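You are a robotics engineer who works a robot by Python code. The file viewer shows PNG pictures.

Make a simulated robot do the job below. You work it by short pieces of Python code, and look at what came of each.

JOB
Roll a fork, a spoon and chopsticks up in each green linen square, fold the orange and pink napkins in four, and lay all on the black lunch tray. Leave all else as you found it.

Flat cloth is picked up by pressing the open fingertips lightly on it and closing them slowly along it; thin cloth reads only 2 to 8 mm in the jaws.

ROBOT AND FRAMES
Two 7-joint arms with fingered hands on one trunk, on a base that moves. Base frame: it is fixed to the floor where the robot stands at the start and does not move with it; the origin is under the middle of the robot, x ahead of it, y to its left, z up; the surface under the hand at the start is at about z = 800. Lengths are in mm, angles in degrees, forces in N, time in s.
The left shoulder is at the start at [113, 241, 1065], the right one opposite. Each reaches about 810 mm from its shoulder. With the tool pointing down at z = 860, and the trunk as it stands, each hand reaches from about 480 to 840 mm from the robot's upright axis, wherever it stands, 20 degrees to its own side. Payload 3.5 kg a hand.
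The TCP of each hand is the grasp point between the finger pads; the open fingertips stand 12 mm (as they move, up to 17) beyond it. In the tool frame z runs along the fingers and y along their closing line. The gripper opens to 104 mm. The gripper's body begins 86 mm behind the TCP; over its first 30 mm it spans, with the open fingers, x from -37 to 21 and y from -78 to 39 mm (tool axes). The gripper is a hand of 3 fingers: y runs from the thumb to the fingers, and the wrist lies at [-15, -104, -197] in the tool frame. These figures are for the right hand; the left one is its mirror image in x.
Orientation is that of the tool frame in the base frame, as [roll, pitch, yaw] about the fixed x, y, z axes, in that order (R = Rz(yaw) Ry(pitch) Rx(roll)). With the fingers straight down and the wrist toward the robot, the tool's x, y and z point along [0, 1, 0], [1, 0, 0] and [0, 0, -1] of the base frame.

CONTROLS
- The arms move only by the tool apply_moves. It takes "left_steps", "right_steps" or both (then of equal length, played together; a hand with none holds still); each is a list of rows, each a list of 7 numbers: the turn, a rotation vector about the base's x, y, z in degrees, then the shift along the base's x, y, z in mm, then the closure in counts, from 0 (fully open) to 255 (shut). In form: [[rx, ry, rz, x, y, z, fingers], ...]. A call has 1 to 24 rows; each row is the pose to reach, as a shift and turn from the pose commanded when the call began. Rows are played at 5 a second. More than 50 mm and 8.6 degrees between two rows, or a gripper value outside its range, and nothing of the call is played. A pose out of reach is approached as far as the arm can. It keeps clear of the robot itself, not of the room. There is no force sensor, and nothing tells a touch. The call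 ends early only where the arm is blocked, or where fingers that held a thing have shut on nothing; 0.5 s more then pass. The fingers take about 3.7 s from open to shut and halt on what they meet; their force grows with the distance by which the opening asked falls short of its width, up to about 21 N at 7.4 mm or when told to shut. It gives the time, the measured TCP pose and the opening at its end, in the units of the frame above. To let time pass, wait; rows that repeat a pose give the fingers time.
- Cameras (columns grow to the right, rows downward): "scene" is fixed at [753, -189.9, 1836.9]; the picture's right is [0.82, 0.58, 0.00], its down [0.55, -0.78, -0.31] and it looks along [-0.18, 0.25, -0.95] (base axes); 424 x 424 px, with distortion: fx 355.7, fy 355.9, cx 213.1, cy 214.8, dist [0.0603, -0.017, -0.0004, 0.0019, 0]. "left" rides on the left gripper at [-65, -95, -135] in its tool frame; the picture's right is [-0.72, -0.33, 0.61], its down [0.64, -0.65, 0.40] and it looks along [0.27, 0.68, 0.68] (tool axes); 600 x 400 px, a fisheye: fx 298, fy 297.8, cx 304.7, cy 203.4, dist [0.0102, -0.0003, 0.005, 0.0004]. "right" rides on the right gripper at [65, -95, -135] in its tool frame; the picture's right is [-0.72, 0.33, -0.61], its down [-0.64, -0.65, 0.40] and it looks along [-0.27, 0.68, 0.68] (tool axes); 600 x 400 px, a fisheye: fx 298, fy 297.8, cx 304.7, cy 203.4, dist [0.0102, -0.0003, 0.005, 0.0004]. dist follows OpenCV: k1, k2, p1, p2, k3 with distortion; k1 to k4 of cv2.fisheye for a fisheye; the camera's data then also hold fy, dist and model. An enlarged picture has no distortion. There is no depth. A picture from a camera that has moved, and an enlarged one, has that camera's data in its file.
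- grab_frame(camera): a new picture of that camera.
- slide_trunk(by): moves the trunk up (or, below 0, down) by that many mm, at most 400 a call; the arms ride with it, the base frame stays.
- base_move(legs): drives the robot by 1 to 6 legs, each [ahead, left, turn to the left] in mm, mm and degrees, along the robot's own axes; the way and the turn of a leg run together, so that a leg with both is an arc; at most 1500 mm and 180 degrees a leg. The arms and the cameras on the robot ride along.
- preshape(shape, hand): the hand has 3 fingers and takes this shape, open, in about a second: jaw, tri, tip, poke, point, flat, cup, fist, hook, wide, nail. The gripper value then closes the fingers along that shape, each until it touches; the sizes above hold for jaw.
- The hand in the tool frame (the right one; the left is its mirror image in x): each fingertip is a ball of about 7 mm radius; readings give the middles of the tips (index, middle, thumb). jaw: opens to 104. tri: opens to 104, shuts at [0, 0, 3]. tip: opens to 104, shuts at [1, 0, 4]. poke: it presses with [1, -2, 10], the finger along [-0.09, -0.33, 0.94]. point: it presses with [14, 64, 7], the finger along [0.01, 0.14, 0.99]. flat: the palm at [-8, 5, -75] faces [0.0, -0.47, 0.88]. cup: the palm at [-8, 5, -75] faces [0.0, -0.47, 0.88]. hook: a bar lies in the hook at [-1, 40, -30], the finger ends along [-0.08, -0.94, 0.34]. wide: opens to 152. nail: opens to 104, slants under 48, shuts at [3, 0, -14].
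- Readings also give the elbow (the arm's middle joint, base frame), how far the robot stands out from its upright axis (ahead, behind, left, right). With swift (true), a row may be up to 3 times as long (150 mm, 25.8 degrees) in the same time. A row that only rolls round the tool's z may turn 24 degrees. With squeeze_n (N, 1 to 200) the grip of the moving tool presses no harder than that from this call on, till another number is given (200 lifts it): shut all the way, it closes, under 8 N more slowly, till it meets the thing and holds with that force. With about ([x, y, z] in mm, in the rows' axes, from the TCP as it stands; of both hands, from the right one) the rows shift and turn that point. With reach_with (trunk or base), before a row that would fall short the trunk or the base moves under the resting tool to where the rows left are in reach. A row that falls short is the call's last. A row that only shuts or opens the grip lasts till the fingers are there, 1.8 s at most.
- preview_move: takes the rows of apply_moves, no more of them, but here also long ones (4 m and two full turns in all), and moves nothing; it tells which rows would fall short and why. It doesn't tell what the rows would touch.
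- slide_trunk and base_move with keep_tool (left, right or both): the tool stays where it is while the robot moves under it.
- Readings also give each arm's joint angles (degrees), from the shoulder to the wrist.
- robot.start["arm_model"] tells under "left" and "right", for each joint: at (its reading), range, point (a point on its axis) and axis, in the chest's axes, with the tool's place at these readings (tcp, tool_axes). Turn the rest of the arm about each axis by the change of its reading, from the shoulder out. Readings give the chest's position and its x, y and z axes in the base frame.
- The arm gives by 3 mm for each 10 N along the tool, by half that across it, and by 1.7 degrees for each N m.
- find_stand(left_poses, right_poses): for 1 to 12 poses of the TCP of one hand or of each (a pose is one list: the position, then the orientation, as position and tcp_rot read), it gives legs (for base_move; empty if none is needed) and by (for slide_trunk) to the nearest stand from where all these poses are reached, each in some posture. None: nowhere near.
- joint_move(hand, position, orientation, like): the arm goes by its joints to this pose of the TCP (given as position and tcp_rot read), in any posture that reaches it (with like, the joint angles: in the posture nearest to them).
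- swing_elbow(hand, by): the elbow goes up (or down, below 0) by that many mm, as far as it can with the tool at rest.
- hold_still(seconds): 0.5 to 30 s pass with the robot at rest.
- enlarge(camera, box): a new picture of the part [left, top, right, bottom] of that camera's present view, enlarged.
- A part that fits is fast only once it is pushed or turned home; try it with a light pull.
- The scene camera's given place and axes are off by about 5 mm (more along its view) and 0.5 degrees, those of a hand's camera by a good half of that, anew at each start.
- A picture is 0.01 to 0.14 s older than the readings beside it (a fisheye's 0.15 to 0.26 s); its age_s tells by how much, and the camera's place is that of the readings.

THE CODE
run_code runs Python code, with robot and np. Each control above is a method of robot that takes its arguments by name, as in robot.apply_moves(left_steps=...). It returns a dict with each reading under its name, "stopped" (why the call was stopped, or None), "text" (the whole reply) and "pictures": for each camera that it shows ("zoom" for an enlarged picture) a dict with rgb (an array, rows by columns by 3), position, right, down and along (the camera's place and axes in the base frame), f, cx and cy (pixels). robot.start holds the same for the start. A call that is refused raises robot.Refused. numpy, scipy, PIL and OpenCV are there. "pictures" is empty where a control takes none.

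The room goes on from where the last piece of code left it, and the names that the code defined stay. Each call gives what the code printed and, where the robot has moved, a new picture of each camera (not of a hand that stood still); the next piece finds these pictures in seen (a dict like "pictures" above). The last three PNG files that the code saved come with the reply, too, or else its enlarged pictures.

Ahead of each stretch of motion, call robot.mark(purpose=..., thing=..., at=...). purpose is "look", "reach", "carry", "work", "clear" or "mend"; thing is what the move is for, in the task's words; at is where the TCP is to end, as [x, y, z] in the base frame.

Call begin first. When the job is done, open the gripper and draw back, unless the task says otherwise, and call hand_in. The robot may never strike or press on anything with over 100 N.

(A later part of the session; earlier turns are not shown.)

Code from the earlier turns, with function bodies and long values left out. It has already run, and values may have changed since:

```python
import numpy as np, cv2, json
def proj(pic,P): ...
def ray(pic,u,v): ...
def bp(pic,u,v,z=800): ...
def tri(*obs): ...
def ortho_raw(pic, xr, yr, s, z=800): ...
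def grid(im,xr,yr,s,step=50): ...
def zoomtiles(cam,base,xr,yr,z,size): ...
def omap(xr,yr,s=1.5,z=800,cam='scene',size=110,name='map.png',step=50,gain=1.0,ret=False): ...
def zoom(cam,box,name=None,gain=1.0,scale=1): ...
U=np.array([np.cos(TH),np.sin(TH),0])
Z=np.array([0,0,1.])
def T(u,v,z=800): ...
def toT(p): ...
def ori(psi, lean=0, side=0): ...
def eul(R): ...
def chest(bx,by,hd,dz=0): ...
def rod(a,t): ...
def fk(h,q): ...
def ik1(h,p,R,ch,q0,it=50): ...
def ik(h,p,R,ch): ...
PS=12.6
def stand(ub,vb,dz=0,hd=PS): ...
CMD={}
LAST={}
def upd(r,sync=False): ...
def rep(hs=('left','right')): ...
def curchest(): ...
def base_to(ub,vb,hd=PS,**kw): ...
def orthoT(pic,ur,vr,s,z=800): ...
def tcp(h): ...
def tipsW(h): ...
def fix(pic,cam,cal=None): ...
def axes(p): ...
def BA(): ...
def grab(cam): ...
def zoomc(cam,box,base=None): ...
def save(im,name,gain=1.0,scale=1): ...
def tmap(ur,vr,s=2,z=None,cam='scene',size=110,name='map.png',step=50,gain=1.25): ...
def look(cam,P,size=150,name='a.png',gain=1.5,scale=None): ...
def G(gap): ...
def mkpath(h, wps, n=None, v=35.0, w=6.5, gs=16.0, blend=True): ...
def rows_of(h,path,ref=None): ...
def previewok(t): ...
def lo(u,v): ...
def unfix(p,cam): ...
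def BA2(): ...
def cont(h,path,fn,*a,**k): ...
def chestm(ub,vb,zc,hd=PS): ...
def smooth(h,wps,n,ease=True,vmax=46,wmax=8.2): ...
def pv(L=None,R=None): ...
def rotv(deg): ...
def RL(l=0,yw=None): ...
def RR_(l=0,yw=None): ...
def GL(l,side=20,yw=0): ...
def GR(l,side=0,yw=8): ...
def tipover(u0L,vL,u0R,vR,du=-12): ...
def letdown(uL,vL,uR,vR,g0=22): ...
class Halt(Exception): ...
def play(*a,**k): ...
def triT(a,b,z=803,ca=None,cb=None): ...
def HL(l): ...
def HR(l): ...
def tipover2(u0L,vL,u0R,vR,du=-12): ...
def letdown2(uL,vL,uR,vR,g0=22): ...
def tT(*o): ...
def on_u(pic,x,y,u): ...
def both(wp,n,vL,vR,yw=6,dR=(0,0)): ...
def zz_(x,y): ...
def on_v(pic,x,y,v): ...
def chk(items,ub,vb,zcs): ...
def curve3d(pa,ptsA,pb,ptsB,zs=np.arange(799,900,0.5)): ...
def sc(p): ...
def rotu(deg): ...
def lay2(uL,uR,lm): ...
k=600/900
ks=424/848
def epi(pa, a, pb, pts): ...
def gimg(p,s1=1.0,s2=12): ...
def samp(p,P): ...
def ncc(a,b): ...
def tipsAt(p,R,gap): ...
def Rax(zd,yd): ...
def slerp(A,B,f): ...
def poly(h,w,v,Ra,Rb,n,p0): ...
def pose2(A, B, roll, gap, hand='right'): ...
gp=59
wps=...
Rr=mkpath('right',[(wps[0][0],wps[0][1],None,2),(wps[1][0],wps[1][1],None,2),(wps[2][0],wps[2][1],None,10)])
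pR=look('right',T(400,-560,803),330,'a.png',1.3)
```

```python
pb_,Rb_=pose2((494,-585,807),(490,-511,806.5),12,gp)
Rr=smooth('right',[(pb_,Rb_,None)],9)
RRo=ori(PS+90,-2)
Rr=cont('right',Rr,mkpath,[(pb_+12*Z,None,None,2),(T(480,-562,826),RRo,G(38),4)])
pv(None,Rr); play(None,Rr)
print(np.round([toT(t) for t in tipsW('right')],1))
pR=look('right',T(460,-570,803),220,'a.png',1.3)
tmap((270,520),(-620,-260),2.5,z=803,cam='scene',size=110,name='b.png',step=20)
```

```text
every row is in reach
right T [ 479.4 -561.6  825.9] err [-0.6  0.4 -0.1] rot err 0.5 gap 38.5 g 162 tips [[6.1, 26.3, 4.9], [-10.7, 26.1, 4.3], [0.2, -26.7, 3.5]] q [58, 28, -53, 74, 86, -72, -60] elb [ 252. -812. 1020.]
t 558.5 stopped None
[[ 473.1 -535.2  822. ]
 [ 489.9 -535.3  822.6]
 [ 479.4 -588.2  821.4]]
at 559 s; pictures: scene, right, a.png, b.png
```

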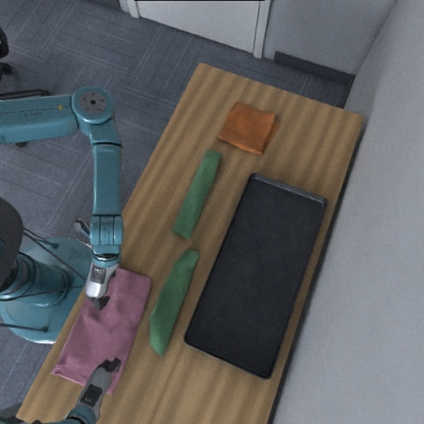

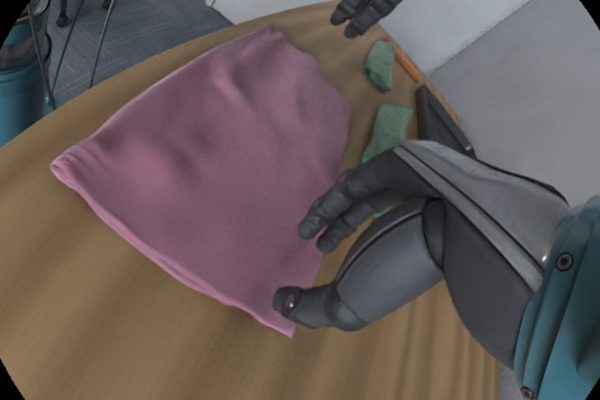

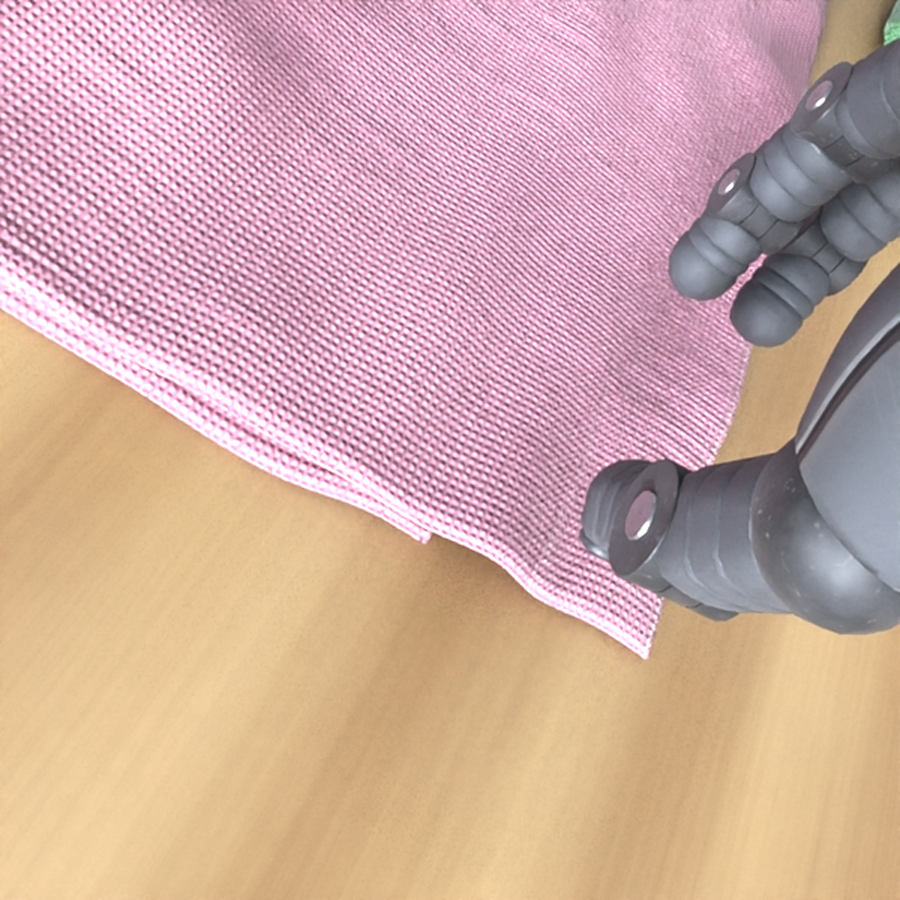

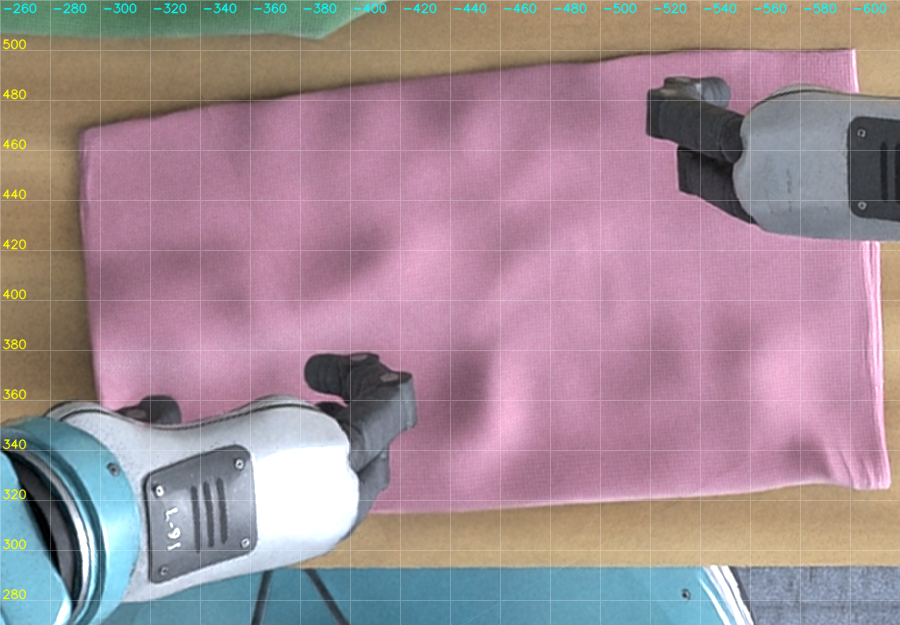

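```python
for a in[(647,660),(427,543),(750,345)]: print(a,np.round(toT(bp(pR,a[0]*k,a[1]*k,801.5)),1))
Rr=mkpath('right',[(T(483,-561,813),None,None,2),(T(483,-561,808.5),None,None,2),(None,None,255,12),(T(478,-561,835),None,None,4)])
play(None,Rr,squeeze_n=18)
pR=look('right',T(460,-570,815),220,'a.png',1.3)
```

```text
(647, 660) [ 507.1 -595.8  801.5]
(427, 543) [ 460.6 -600.5  801.5]
(750, 345) [ 506.4 -521.8  801.5]
STOP t: 564.3
left_position: [457.8, -261.2, 899.2]
left_tcp_rot: [180.0, 0.2, 17.8]
left_finger_gap: 45.4
left_shape: jaw
left_fingertips: [[-6.5, 29.3, 3.7], [11.6, 29.7, 3.9], [0.1, -29.5, 2.3]]
left_joint angles: [81.6, 46.3, -86.6, 109.9, 92.5, -51.9, -27.2]
left_elbow: [245.0, 41.0, 1123.0]
right_position: [588.8, -443.7, 833.8]
right_tcp_rot: [177.9, -0.2, -167.0]
right_finger_gap: 0.0
right_shape: jaw
right_fingertips: [[6.7, 5.1, 4.8], [-10.6, 4.4, 4.1], [-0.7, -3.5, 3.2]]
right_joint angles: [58.9, 28.5, -54.3, 76.0, 86.9, -72.1, -59.1]
right_elbow: [426.0, -741.0, 1025.0]
right joints allow a turn about the tool's z of: [140.0, -70.0]
trunk travel left (down, up): [-283.0, 471.0]
robot x, y, heading: [59.6, -451.9, 12.9]
stands out: [580.0, 240.0, 500.0, 440.0]
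chest position: [107.2, -439.3, 1189.4]
chest axes: [[0.9658, 0.2174, -0.141], [-0.2196, 0.9756, 0.0], [0.1376, 0.031, 0.9
right T [ 477.8 -561.5  833.8] err [-0.2 -0.5 -1.2] rot err 0.5 gap 0.0 g 255 tips [[6.7, 5.1, 4.8], [-10.6, 4.4, 4.1], [-0.7, -3.5, 3.2]] q [59, 28, -54, 76, 87, -72, -59] elb [ 254. -816. 1025.]
t 564.3 stopped stopped in row 20 (right hand): the held thing left the tool; the commanded pose is now the measured one
Traceback (most recent call last):
  File "code238", line 3, in <module>
    play(None,Rr,squeeze_n=18)
    ~~~~^^^^^^^^^^^^^^^^^^^^^^
  File "code73", line 6, in play
    if r is None: raise Halt('stopped')
                  ^^^^^^^^^^^^^^^^^^^^^
Halt: stopped
at 564 s; pictures: scene, right
```

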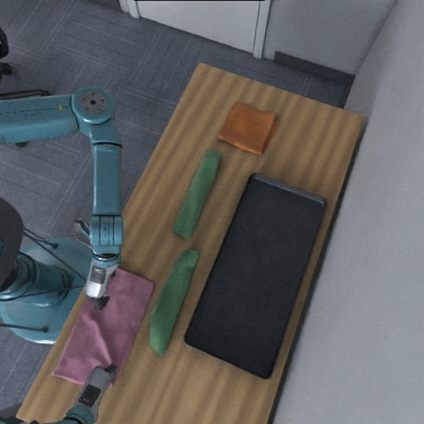

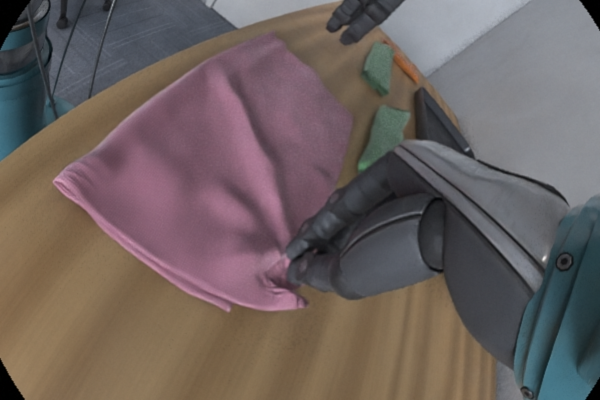

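```python
upd(dict(LAST),True); CMD['right'][2]=255
pR=look('right',T(475,-570,810),170,'a.png',1.3)
tmap((380,530),(-620,-470),5,z=803,cam='scene',size=60,name='b.png',step=10)
```

```text
at 564 s; pictures: a.png, b.png
```

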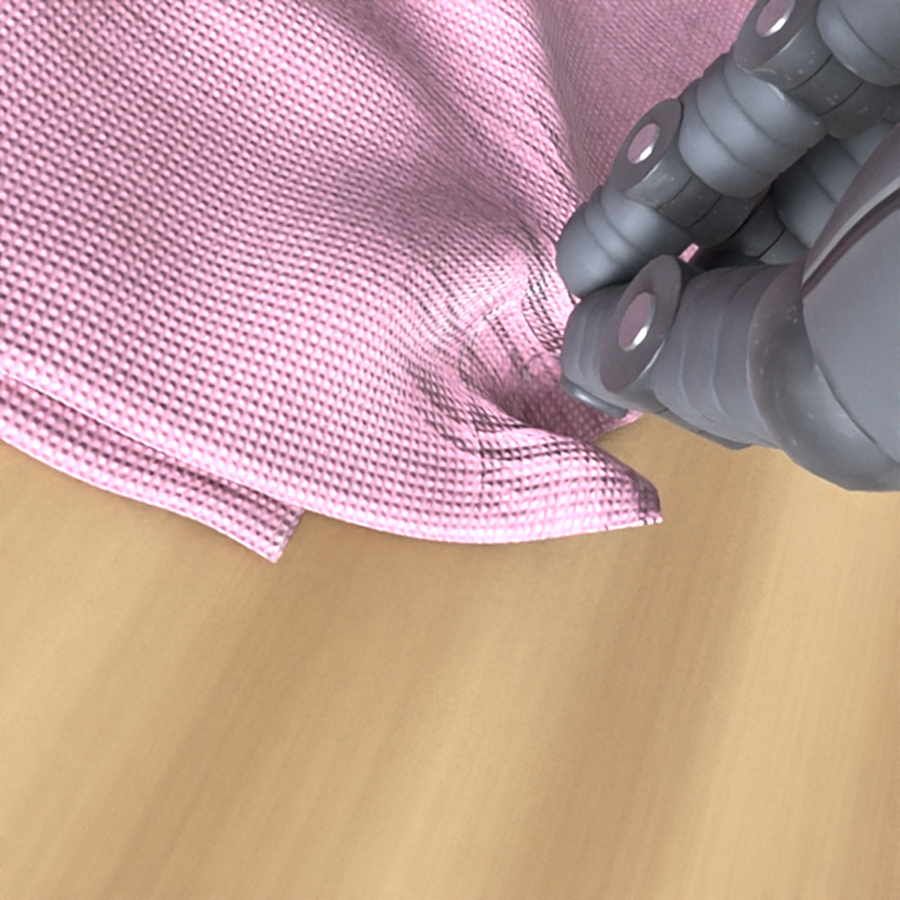

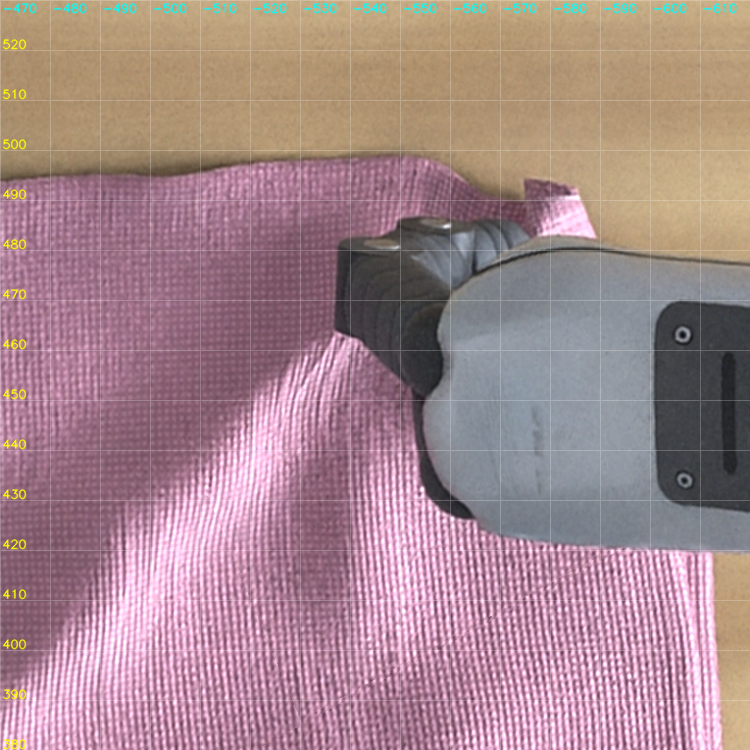

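```python
for nm,a,z in[('Q',(277,563),801.5),('cross',(303,511),803),('bot edge',(130,497),801.5),('top edge',(170,458),804),('bot edge2',(2,440),801.5),('top edge2',(2,377),804),('top edge3',(480,545),806)]:
    print(nm,np.round(toT(bp(pR,a[0]*k,a[1]*k,z)),1))
sb=grab('scene'); q=proj(sb,T(493,-577,803))
print('BR',tT((pR,660*k,520*k),(sb,q[0],q[1]))); q=proj(sb,T(491,-586,803)); print(tT((pR,660*k,520*k),(sb,q[0],q[1])))
for t in tipsW('right'): print(np.round(proj(pR,t)/k))
```

```text
Q [ 463.1 -600.5  801.5]
cross [ 462.4 -594.1  803. ]
bot edge [ 443.1 -603.6  801.5]
top edge [ 444.1 -598.3  804. ]
bot edge2 [ 427.2 -606.2  801.5]
top edge2 [ 422.7 -601.4  804. ]
top edge3 [ 485.5 -585.7  806. ]
BR (array([ 498.8, -574.5,  822.6]), [2.8, 2.8])
(array([ 496.4, -580.1,  829.1]), [0.4, 0.4])
[576. 258.]
[669. 334.]
[602. 337.]
at 564 s; pictures: none, as the robot has not moved
```

```python
Rr=mkpath('right',[(T(484,-574,842),ori(PS+90,-1),G(30),5),(T(487,-578,828),None,G(30),2),(T(487,-578,814),None,None,3)])
play(None,Rr)
print(np.round([toT(t) for t in tipsW('right')],1))
pR=look('right',T(485,-578,812),150,'a.png',1.3)
```

```text
right T [ 487.1 -578.2  813.9] err [ 0.1 -0.2 -0.1] rot err 0.3 gap 27.0 g 181 tips [[5.9, 21.5, 3.9], [-11.6, 22.1, 3.8], [-1.4, -23.1, 2.8]] q [58, 28, -54, 71, 87, -72, -64] elb [ 253. -814. 1022.]
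t 566.8 stopped None
[[ 481.2 -556.6  810.4]
 [ 498.7 -556.   810.6]
 [ 488.5 -601.2  810.6]]
at 567 s; pictures: scene, right, a.png
```

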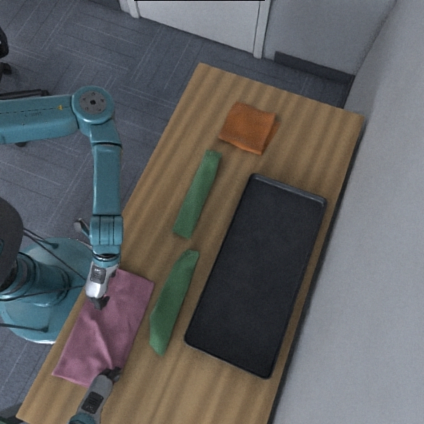

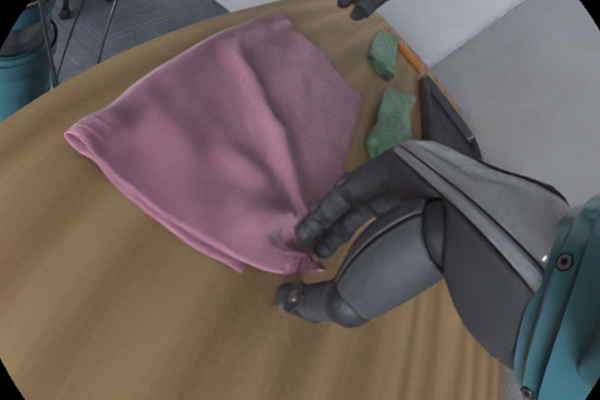

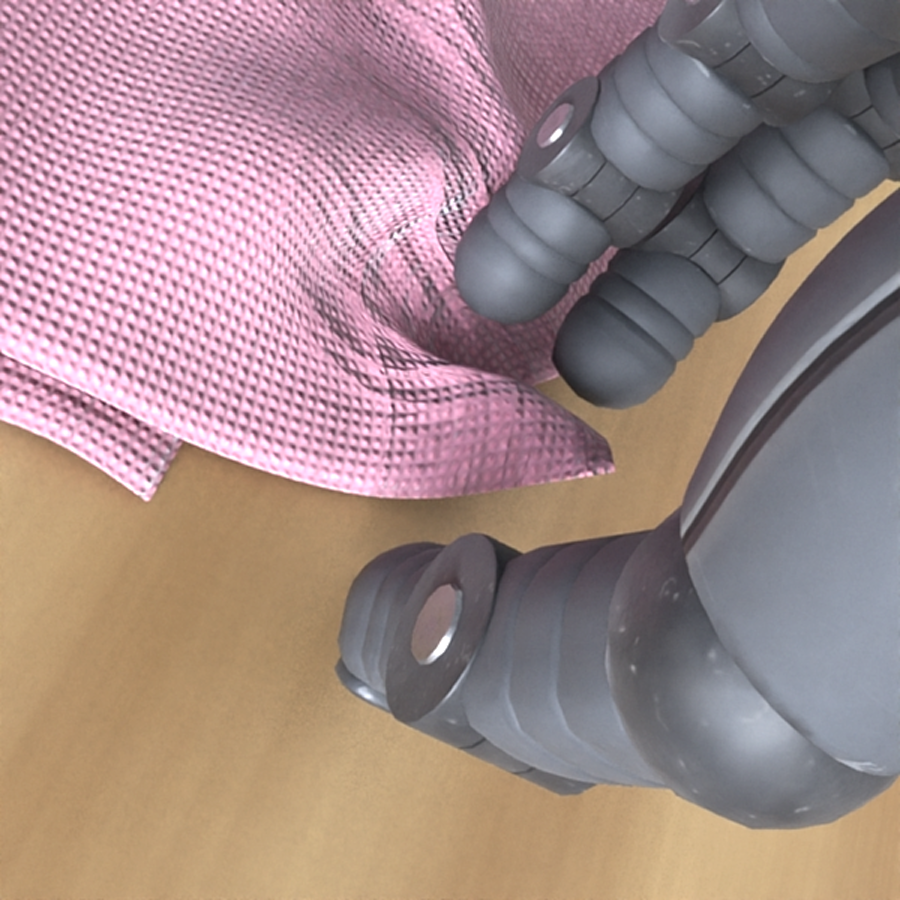

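```python
Rr=mkpath('right',[(T(482,-578,814),None,G(22),2),(T(482,-577,814),None,255,7),(T(478,-580,838),None,None,4)])
try: play(None,Rr,squeeze_n=18)
except Halt: upd(dict(LAST),True); CMD['right'][2]=255
pR=look('right',T(470,-578,820),200,'a.png',1.3)
pS=look('scene',T(440,-560,820),80,'b.png',1.3)
```

```text
right T [ 478.2 -580.2  838.5] err [ 0.2 -0.2  0.5] rot err 0.2 gap 0.0 g 255 tips [[6.6, 0.8, 4.2], [-12.4, 0.8, 4.6], [-2.5, 1.9, 1.9]] q [59, 31, -53, 77, 87, -74, -59] elb [ 250. -825. 1028.]
t 570.7 stopped None
at 572 s; pictures: scene, right, a.png, b.png
```

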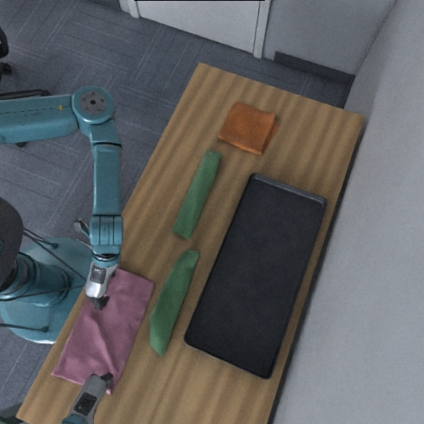

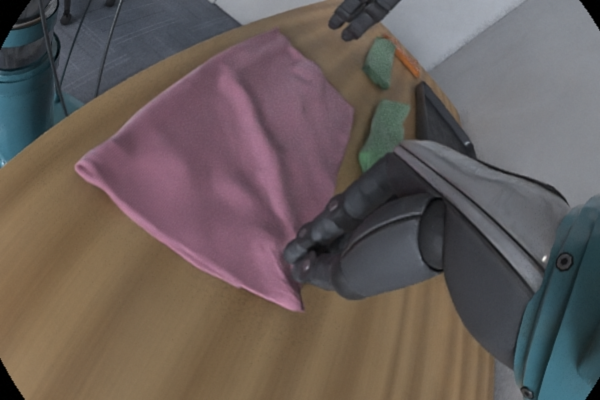

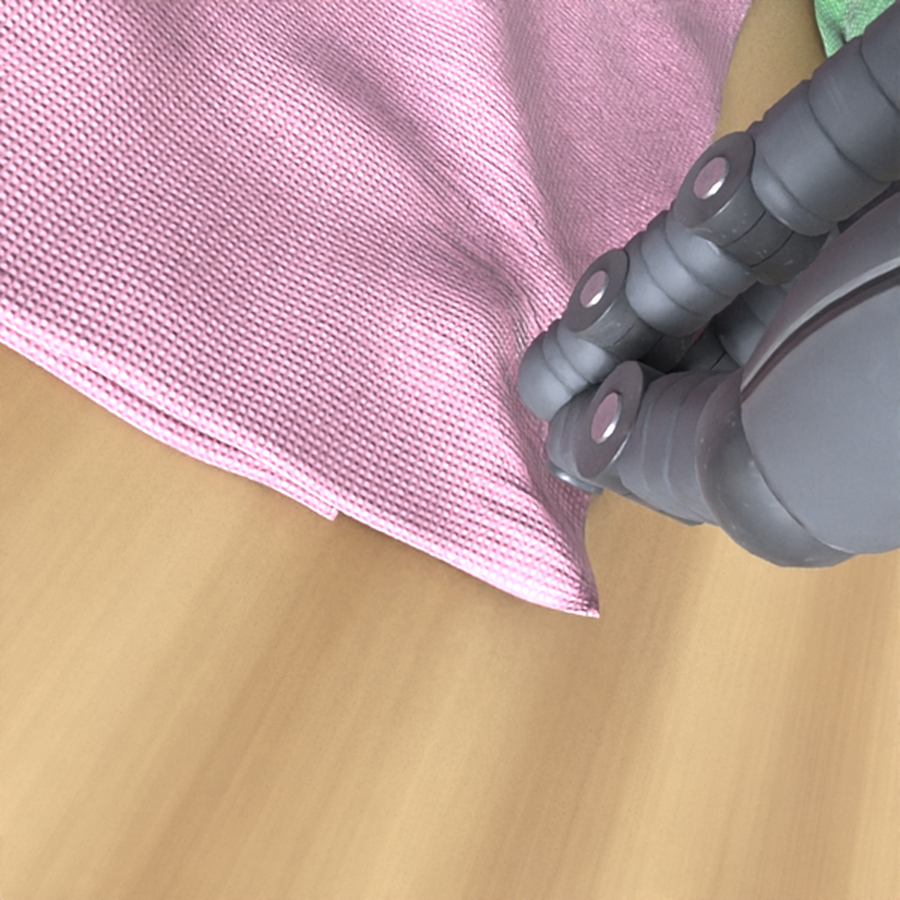

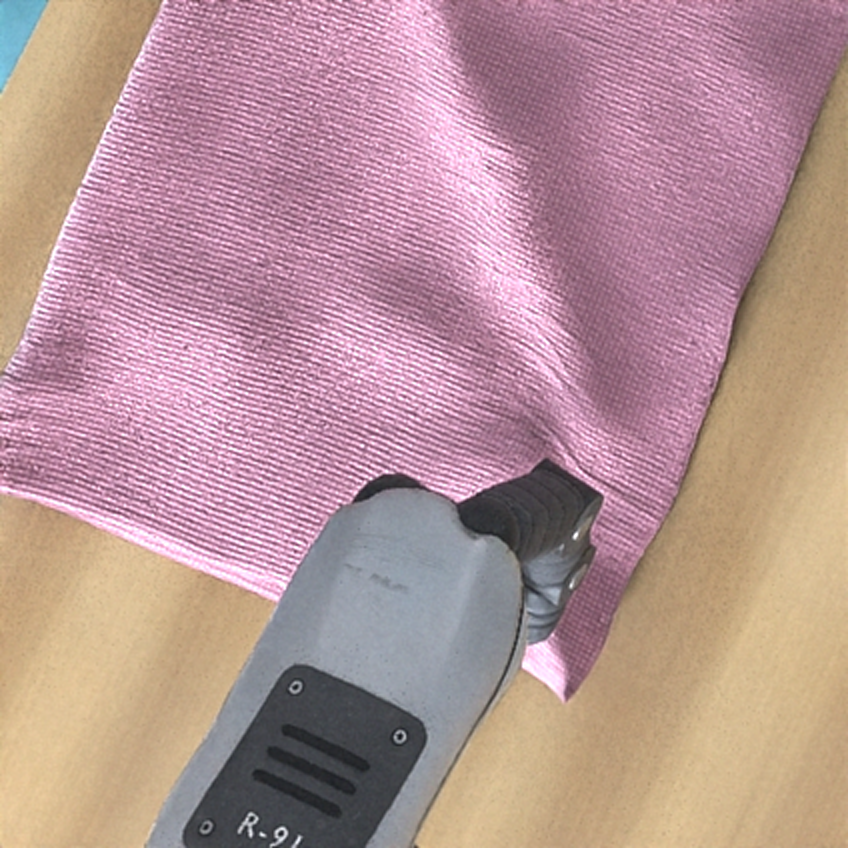

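```python
print('BR',tT((pR,598*k,616*k),(pS,567*ks,702*ks)))
print('Q',np.round(toT(bp(pR,335*k,520*k,801.5)),1))
for a in[(612,620),(660,520),(710,400),(745,295),(800,150)]: print(np.round(toT(bp(pS,a[0]*ks,a[1]*ks,802)),1))
for a in[(5,375),(60,245),(165,2),(5,493),(270,597)]: print('crease/side',np.round(toT(bp(pS,a[0]*ks,a[1]*ks,805)),1))
```

```text
BR (array([ 501.3, -598.6,  824.4]), [0.1, 0.1])
Q [ 463.4 -599.6  801.5]
[ 498.8 -583.1  802. ]
[ 499.4 -558.   802. ]
[ 498.3 -528.1  802. ]
[ 495.3 -502.4  802. ]
[ 492.7 -465.5  802. ]
crease/side [ 330.1 -591.4  805. ]
crease/side [ 327.5 -559.   805. ]
crease/side [ 323.  -496.3  805. ]
crease/side [ 344.1 -615.5  805. ]
crease/side [ 417.7 -610.8  805. ]
at 572 s; pictures: none, as the robot has not moved
```

```python
RLa=ori(PS-90,0,-6)
h1=pose2((497,-586,828),(494,-512,828),14,gp); h2=pose2((497,-586,806.5),(494,-512,806),14,gp); h3=pose2((451,-588,808),(452,-514,807.5),14,gp)
Rr=smooth('right',[(T(486,-565,845),slerp(CMD['right'][1],h1[1],0.5),G(35)),(h1[0],h1[1],G(gp))],10)
L=smooth('left',[(T(372,-480,880),RLa,G(46)),(T(372,-553,832),RLa,G(46))],10)
n=max(len(L),len(Rr)); L+=[L[-1]]*(n-len(L)); Rr+=[Rr[-1]]*(n-len(Rr))
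L=cont('left',L,mkpath,[(T(372,-553,811),None,None,4),(None,None,None,10)])
Rr=cont('right',Rr,mkpath,[(h2[0],h2[1],None,4),(h3[0],h3[1],None,10)])
print(len(L),len(Rr)); pv(L,Rr)
play(L[:n+4],Rr[:n+4])
pR=look('right',T(460,-570,805),260,'a.png',1.3)
for h in('left','right'): print(np.round([toT(t) for t in tipsW(h)],1))
```

```text
24 24
every row is in reach
left T [ 372.1 -553.7  812.8] err [ 0.1 -0.7  1.8] rot err 0.4 gap 45.4 g 142 tips [[-6.4, 29.1, 2.6], [11.6, 29.7, 3.9], [0.1, -29.5, 2.3]] q [74, 11, -94, 90, 66, -44, -11] elb [ 302. -181. 1059.]
right T [ 491.4 -549.1  813.6] err [0.4 0.9 2.6] rot err 0.1 gap 58.0 g 110 tips [[6.5, 36.9, 4.2], [-11.4, 36.9, 4.4], [0.3, -38.5, 2.2]] q [72, 6, -56, 26, 92, -89, -85] elb [ 308. -700. 1068.]
t 575.4 stopped None
[[ 365.9 -582.8  809.7]
 [ 383.9 -583.5  810.3]
 [ 372.5 -524.2  810.4]]
[[ 477.5 -514.1  812.7]
 [ 494.5 -510.8  808.2]
 [ 497.7 -587.   809.8]]
at 575 s; pictures: scene, right, left, a.png
```

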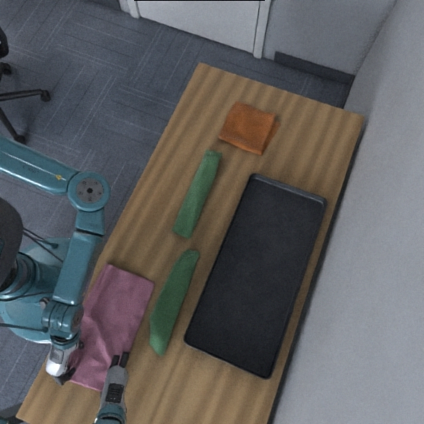

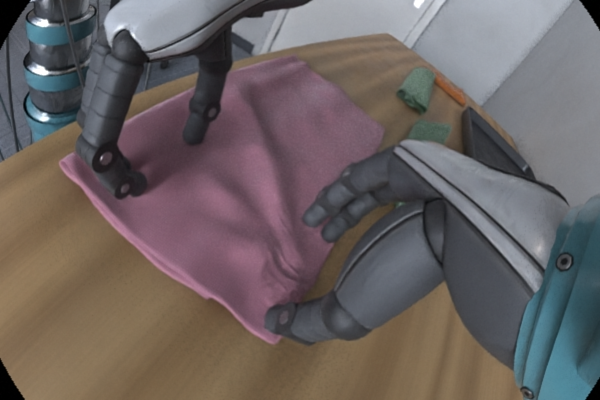

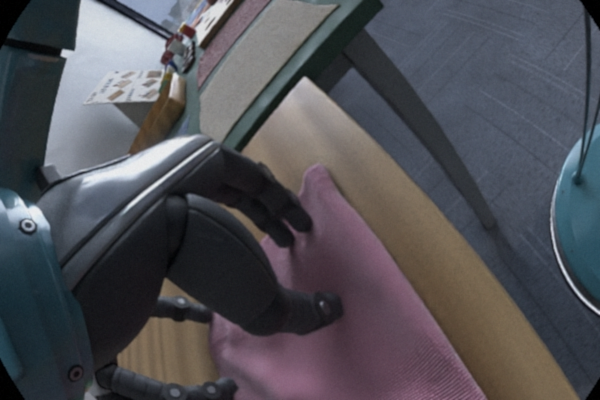

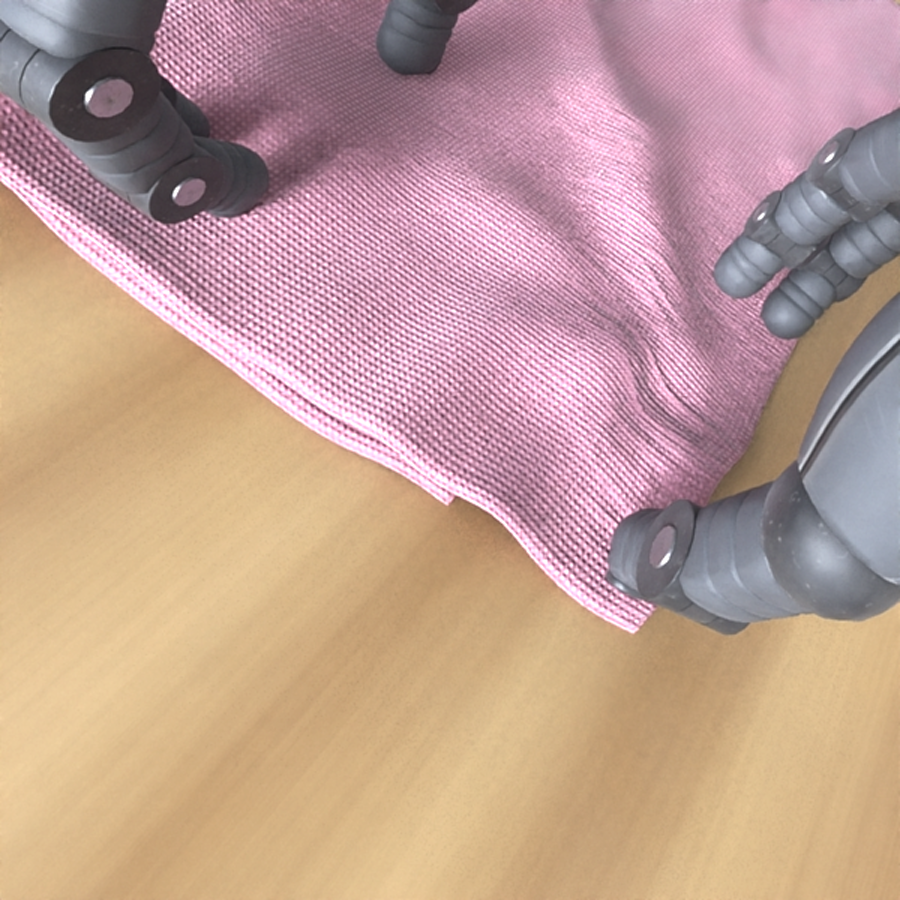

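```python
play(None,Rr[n+4:])
pR=look('right',T(440,-580,810),230,'a.png',1.3)
print(np.round([toT(t) for t in tipsW('right')],1))
```

```text
right T [ 447.7 -551.5  813.7] err [0.7 0.3 1.2] rot err 0.3 gap 59.4 g 110 tips [[6.5, 36.9, 4.2], [-11.3, 35.3, 3.6], [0.3, -38.5, 2.2]] q [62, 21, -57, 60, 94, -84, -66] elb [ 272. -776. 1027.]
t 577.9 stopped None
[[ 435.6 -515.8  812.8]
 [ 453.1 -515.   809.1]
 [ 451.9 -589.7  809.9]]
at 578 s; pictures: scene, right, a.png
```

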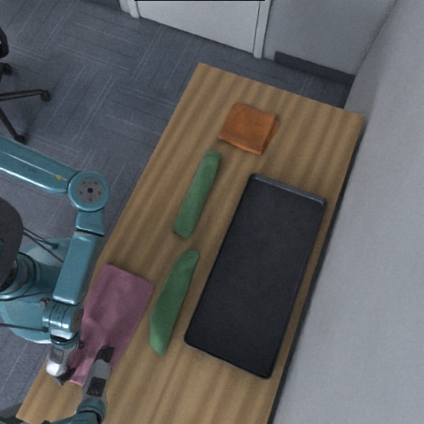

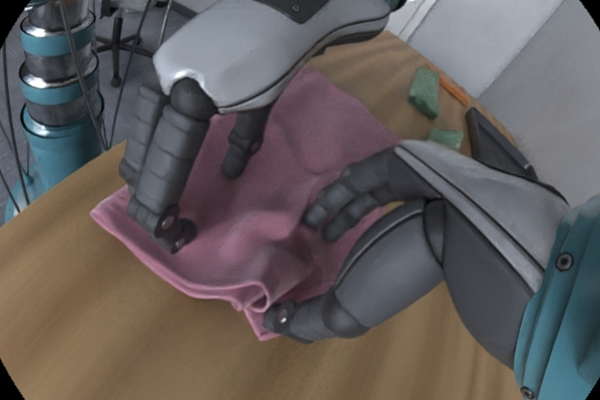

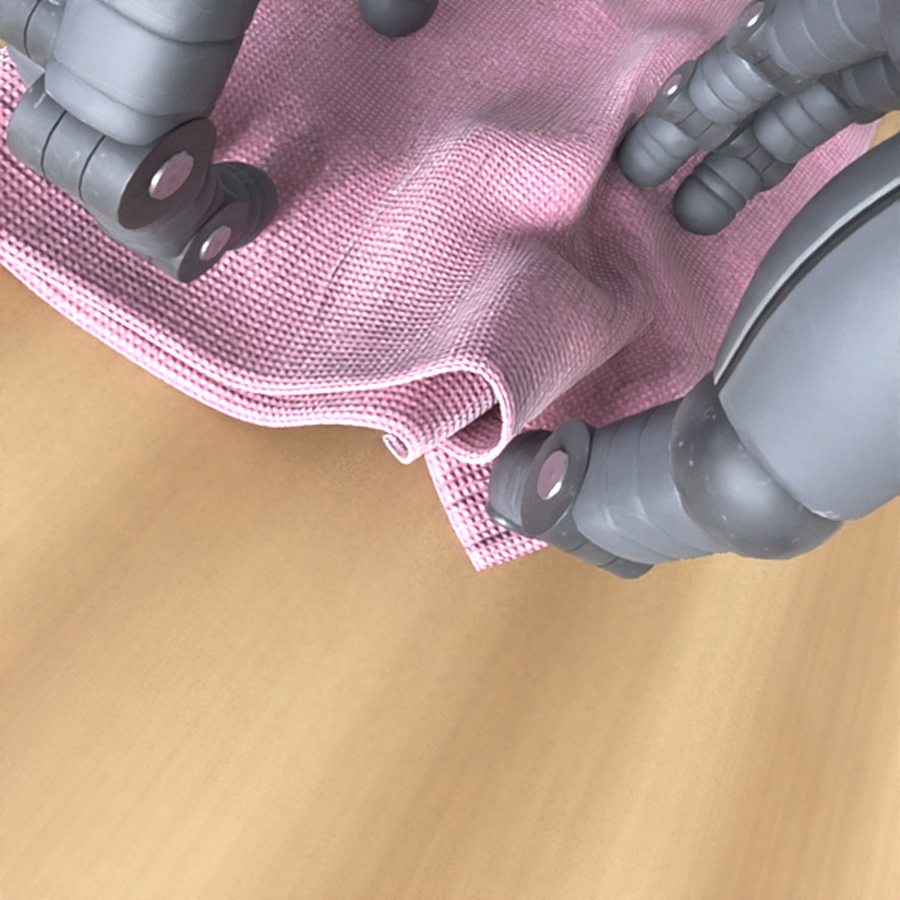

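```python
robot.mark(purpose='mend',thing='corner of the pink napkin, to refold it',at=[float(x) for x in T(445,-590,825)])
pr,Rr_=CMD['right'][:2]
Rr=mkpath('right',[(pr+8*U+14*Z,None,None,2)])
L=mkpath('left',[(T(368,-550,828),None,None,2)])
RRk=ori(PS+8,4)
Rr=cont('right',Rr,smooth,[(T(462,-570,875),ori(PS+60,3,3),G(48)),(T(448,-592,880),RRk,G(36))],14)
L=cont('left',L,smooth,[(T(385,-470,890),ori(PS-80,-3,-3),G(42)),(T(440,-380,905),ori(PS-62,-12),G(36))],14)
n=max(len(L),len(Rr)); L+=[L[-1]]*(n-len(L)); Rr+=[Rr[-1]]*(n-len(Rr))
pv(L,Rr); play(L,Rr)
pR=look('right',T(445,-570,812),150,'a.png',1.3)
pL=look('left',T(445,-560,812),110,'b.png',1.3)
pS=look('scene',T(440,-560,812),60,'c.png',1.3)
```

```text
every row is in reach
left T [ 439.9 -379.7  904.7] err [-0.1  0.3 -0.3] rot err 0.1 gap 37.1 g 167 tips [[-6.2, 25.6, 4.0], [10.7, 25.6, 3.9], [0.3, -26.2, 2.7]] q [75, 47, -82, 111, 70, -38, 3] elb [ 238.  -10. 1101.]
right T [ 448.4 -591.9  880.3] err [0.4 0.1 0.3] rot err 0.4 gap 36.4 g 167 tips [[5.9, 24.8, 4.2], [-10.7, 24.7, 4.4], [-0.4, -25.9, 2.9]] q [51, 35, -53, 117, 31, -89, 51] elb [ 217. -848. 1007.]
t 581.8 stopped None
at 582 s; pictures: scene, right, left, a.png, b.png, c.png
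```

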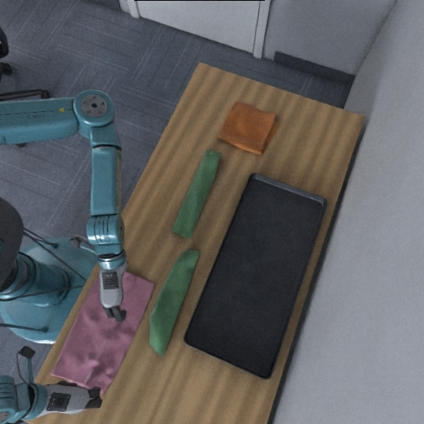

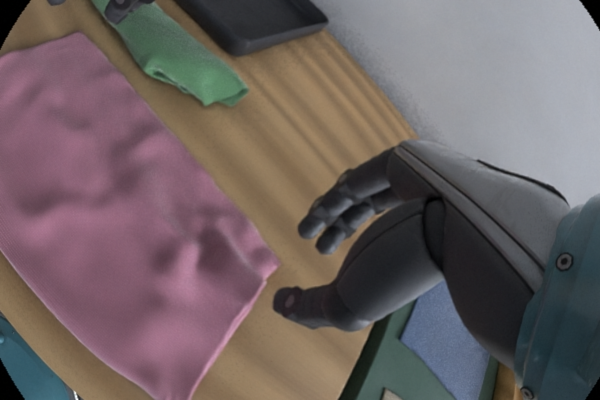

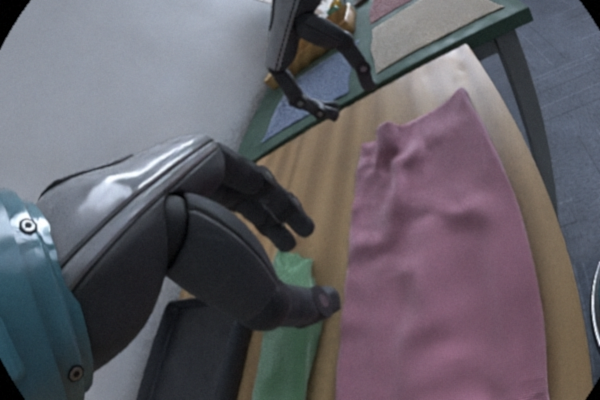

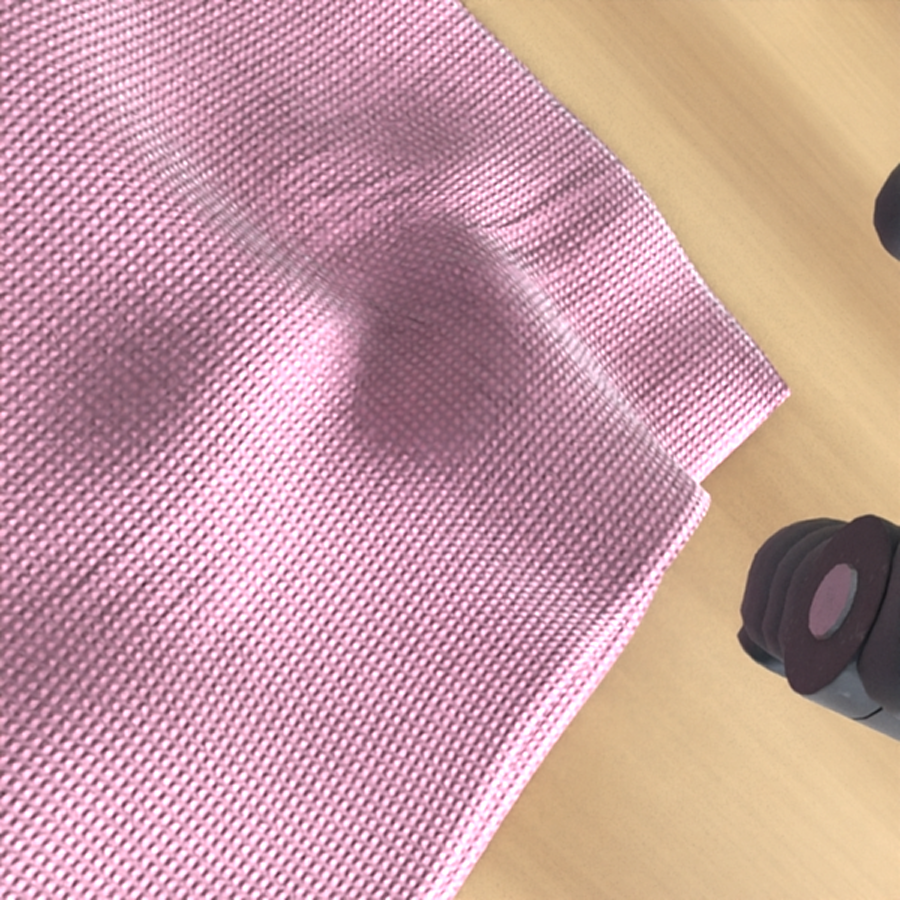

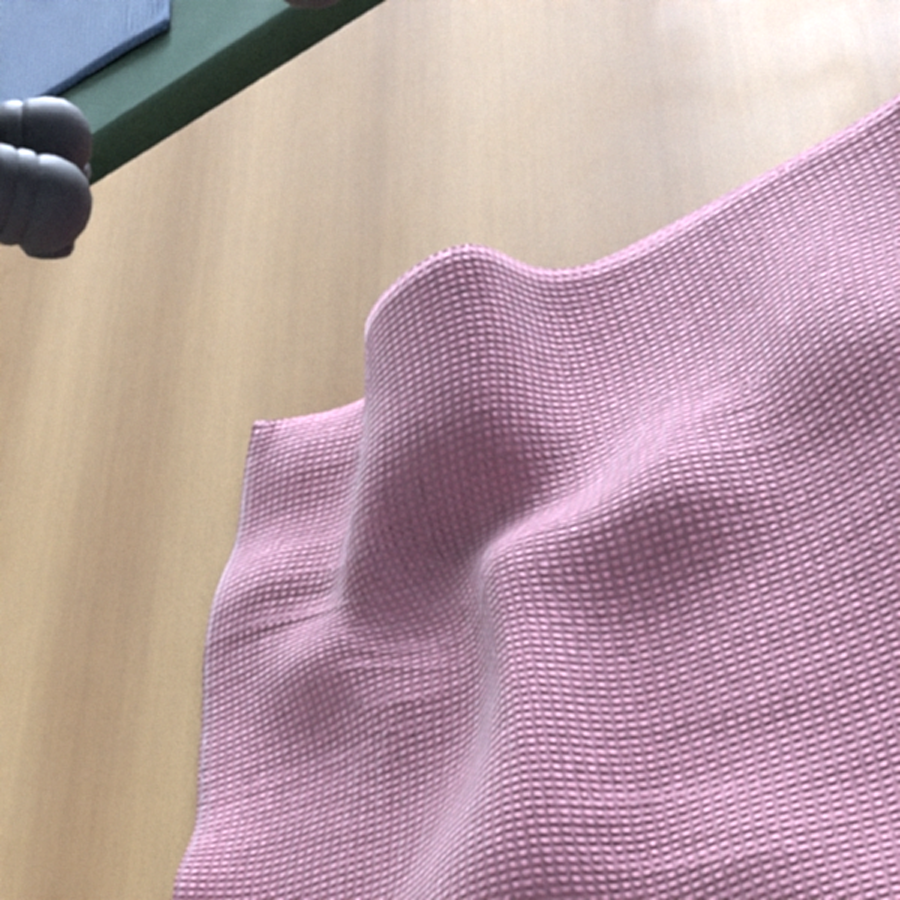

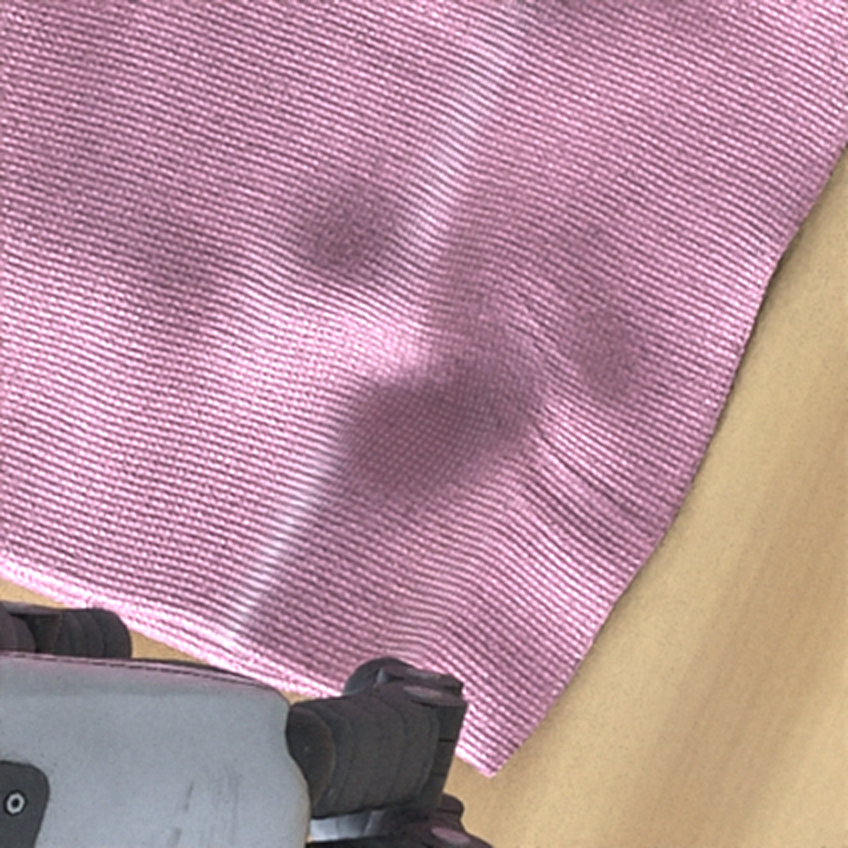

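```python
print('BR',tT((pR,789*k,393*k),(pL,253*k,422*k)),tT((pR,789*k,393*k),(pL,253*k,422*k),(pS,495*ks,777*ks)))
side=[(789,393),(700,480),(708,497),(660,580),(600,680),(520,790),(455,895)]
for a in[(362,400),(367,325),(410,270),(465,243),(560,270),(700,210),(890,100)]: print(a,epi(pL,a,pR,side)[:2])
for a in[(730,315),(665,222),(600,135),(470,10)]: print('hem',np.round(toT(bp(pR,a[0]*k,a[1]*k,802)),1))
```

```text
BR (array([ 483.3, -607.1,  804.1]), [0.7, 0.7]) (array([ 480.7, -606.2,  806.9]), [1.5, 2.2, 2.7])
(362, 400) (array([ 463.7, -606.4,  797.9]), 0.0)
(367, 325) (array([ 452.7, -603. ,  813.7]), 0.1)
(410, 270) (array([ 440.8, -601.6,  820.4]), 0.1)
(465, 243) (array([ 431.3, -602.7,  819.2]), 0.1)
(560, 270) (array([ 424. , -609.1,  801.7]), 0.2)
(700, 210) (array([ 401. , -610.1,  799. ]), 0.1)
(890, 100) (array([ 382. , -607.9,  805. ]), 12.0)
hem [ 488.1 -591.   802. ]
hem [ 492.  -571.8  802. ]
hem [ 495.1 -553.5  802. ]
hem [ 494.3 -523.5  802. ]
at 582 s; pictures: none, as the robot has not moved
```

```python
RRk=ori(PS-4,-1)
Rr=smooth('right',[(T(459,-585,845),RRk,G(28)),(T(459,-585,822),RRk,G(28))],6)
Rr=cont('right',Rr,mkpath,[(T(459,-585,810),None,None,3),(None,None,G(14),6)])
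play(None,Rr,squeeze_n=18)
print(np.round([toT(t) for t in tipsW('right')],1))
pR=look('right',T(459,-585,812),130,'a.png',1.3)
pL=look('left',T(459,-585,812),70,'b.png',1.3)
```

```text
right T [ 459.6 -584.9  811.4] err [0.6 0.1 1.4] rot err 0.2 gap 12.6 g 221 tips [[6.0, 11.6, 2.6], [-10.6, 12.3, 2.6], [0.5, -6.9, 0.5]] q [43, 30, -58, 110, 12, -84, 63] elb [ 198. -825.  972.]
t 585.9 stopped None
[[ 471.6 -579.8  809. ]
 [ 471.1 -596.4  809. ]
 [ 452.7 -583.9  810.8]]
at 586 s; pictures: scene, right, a.png, b.png
```

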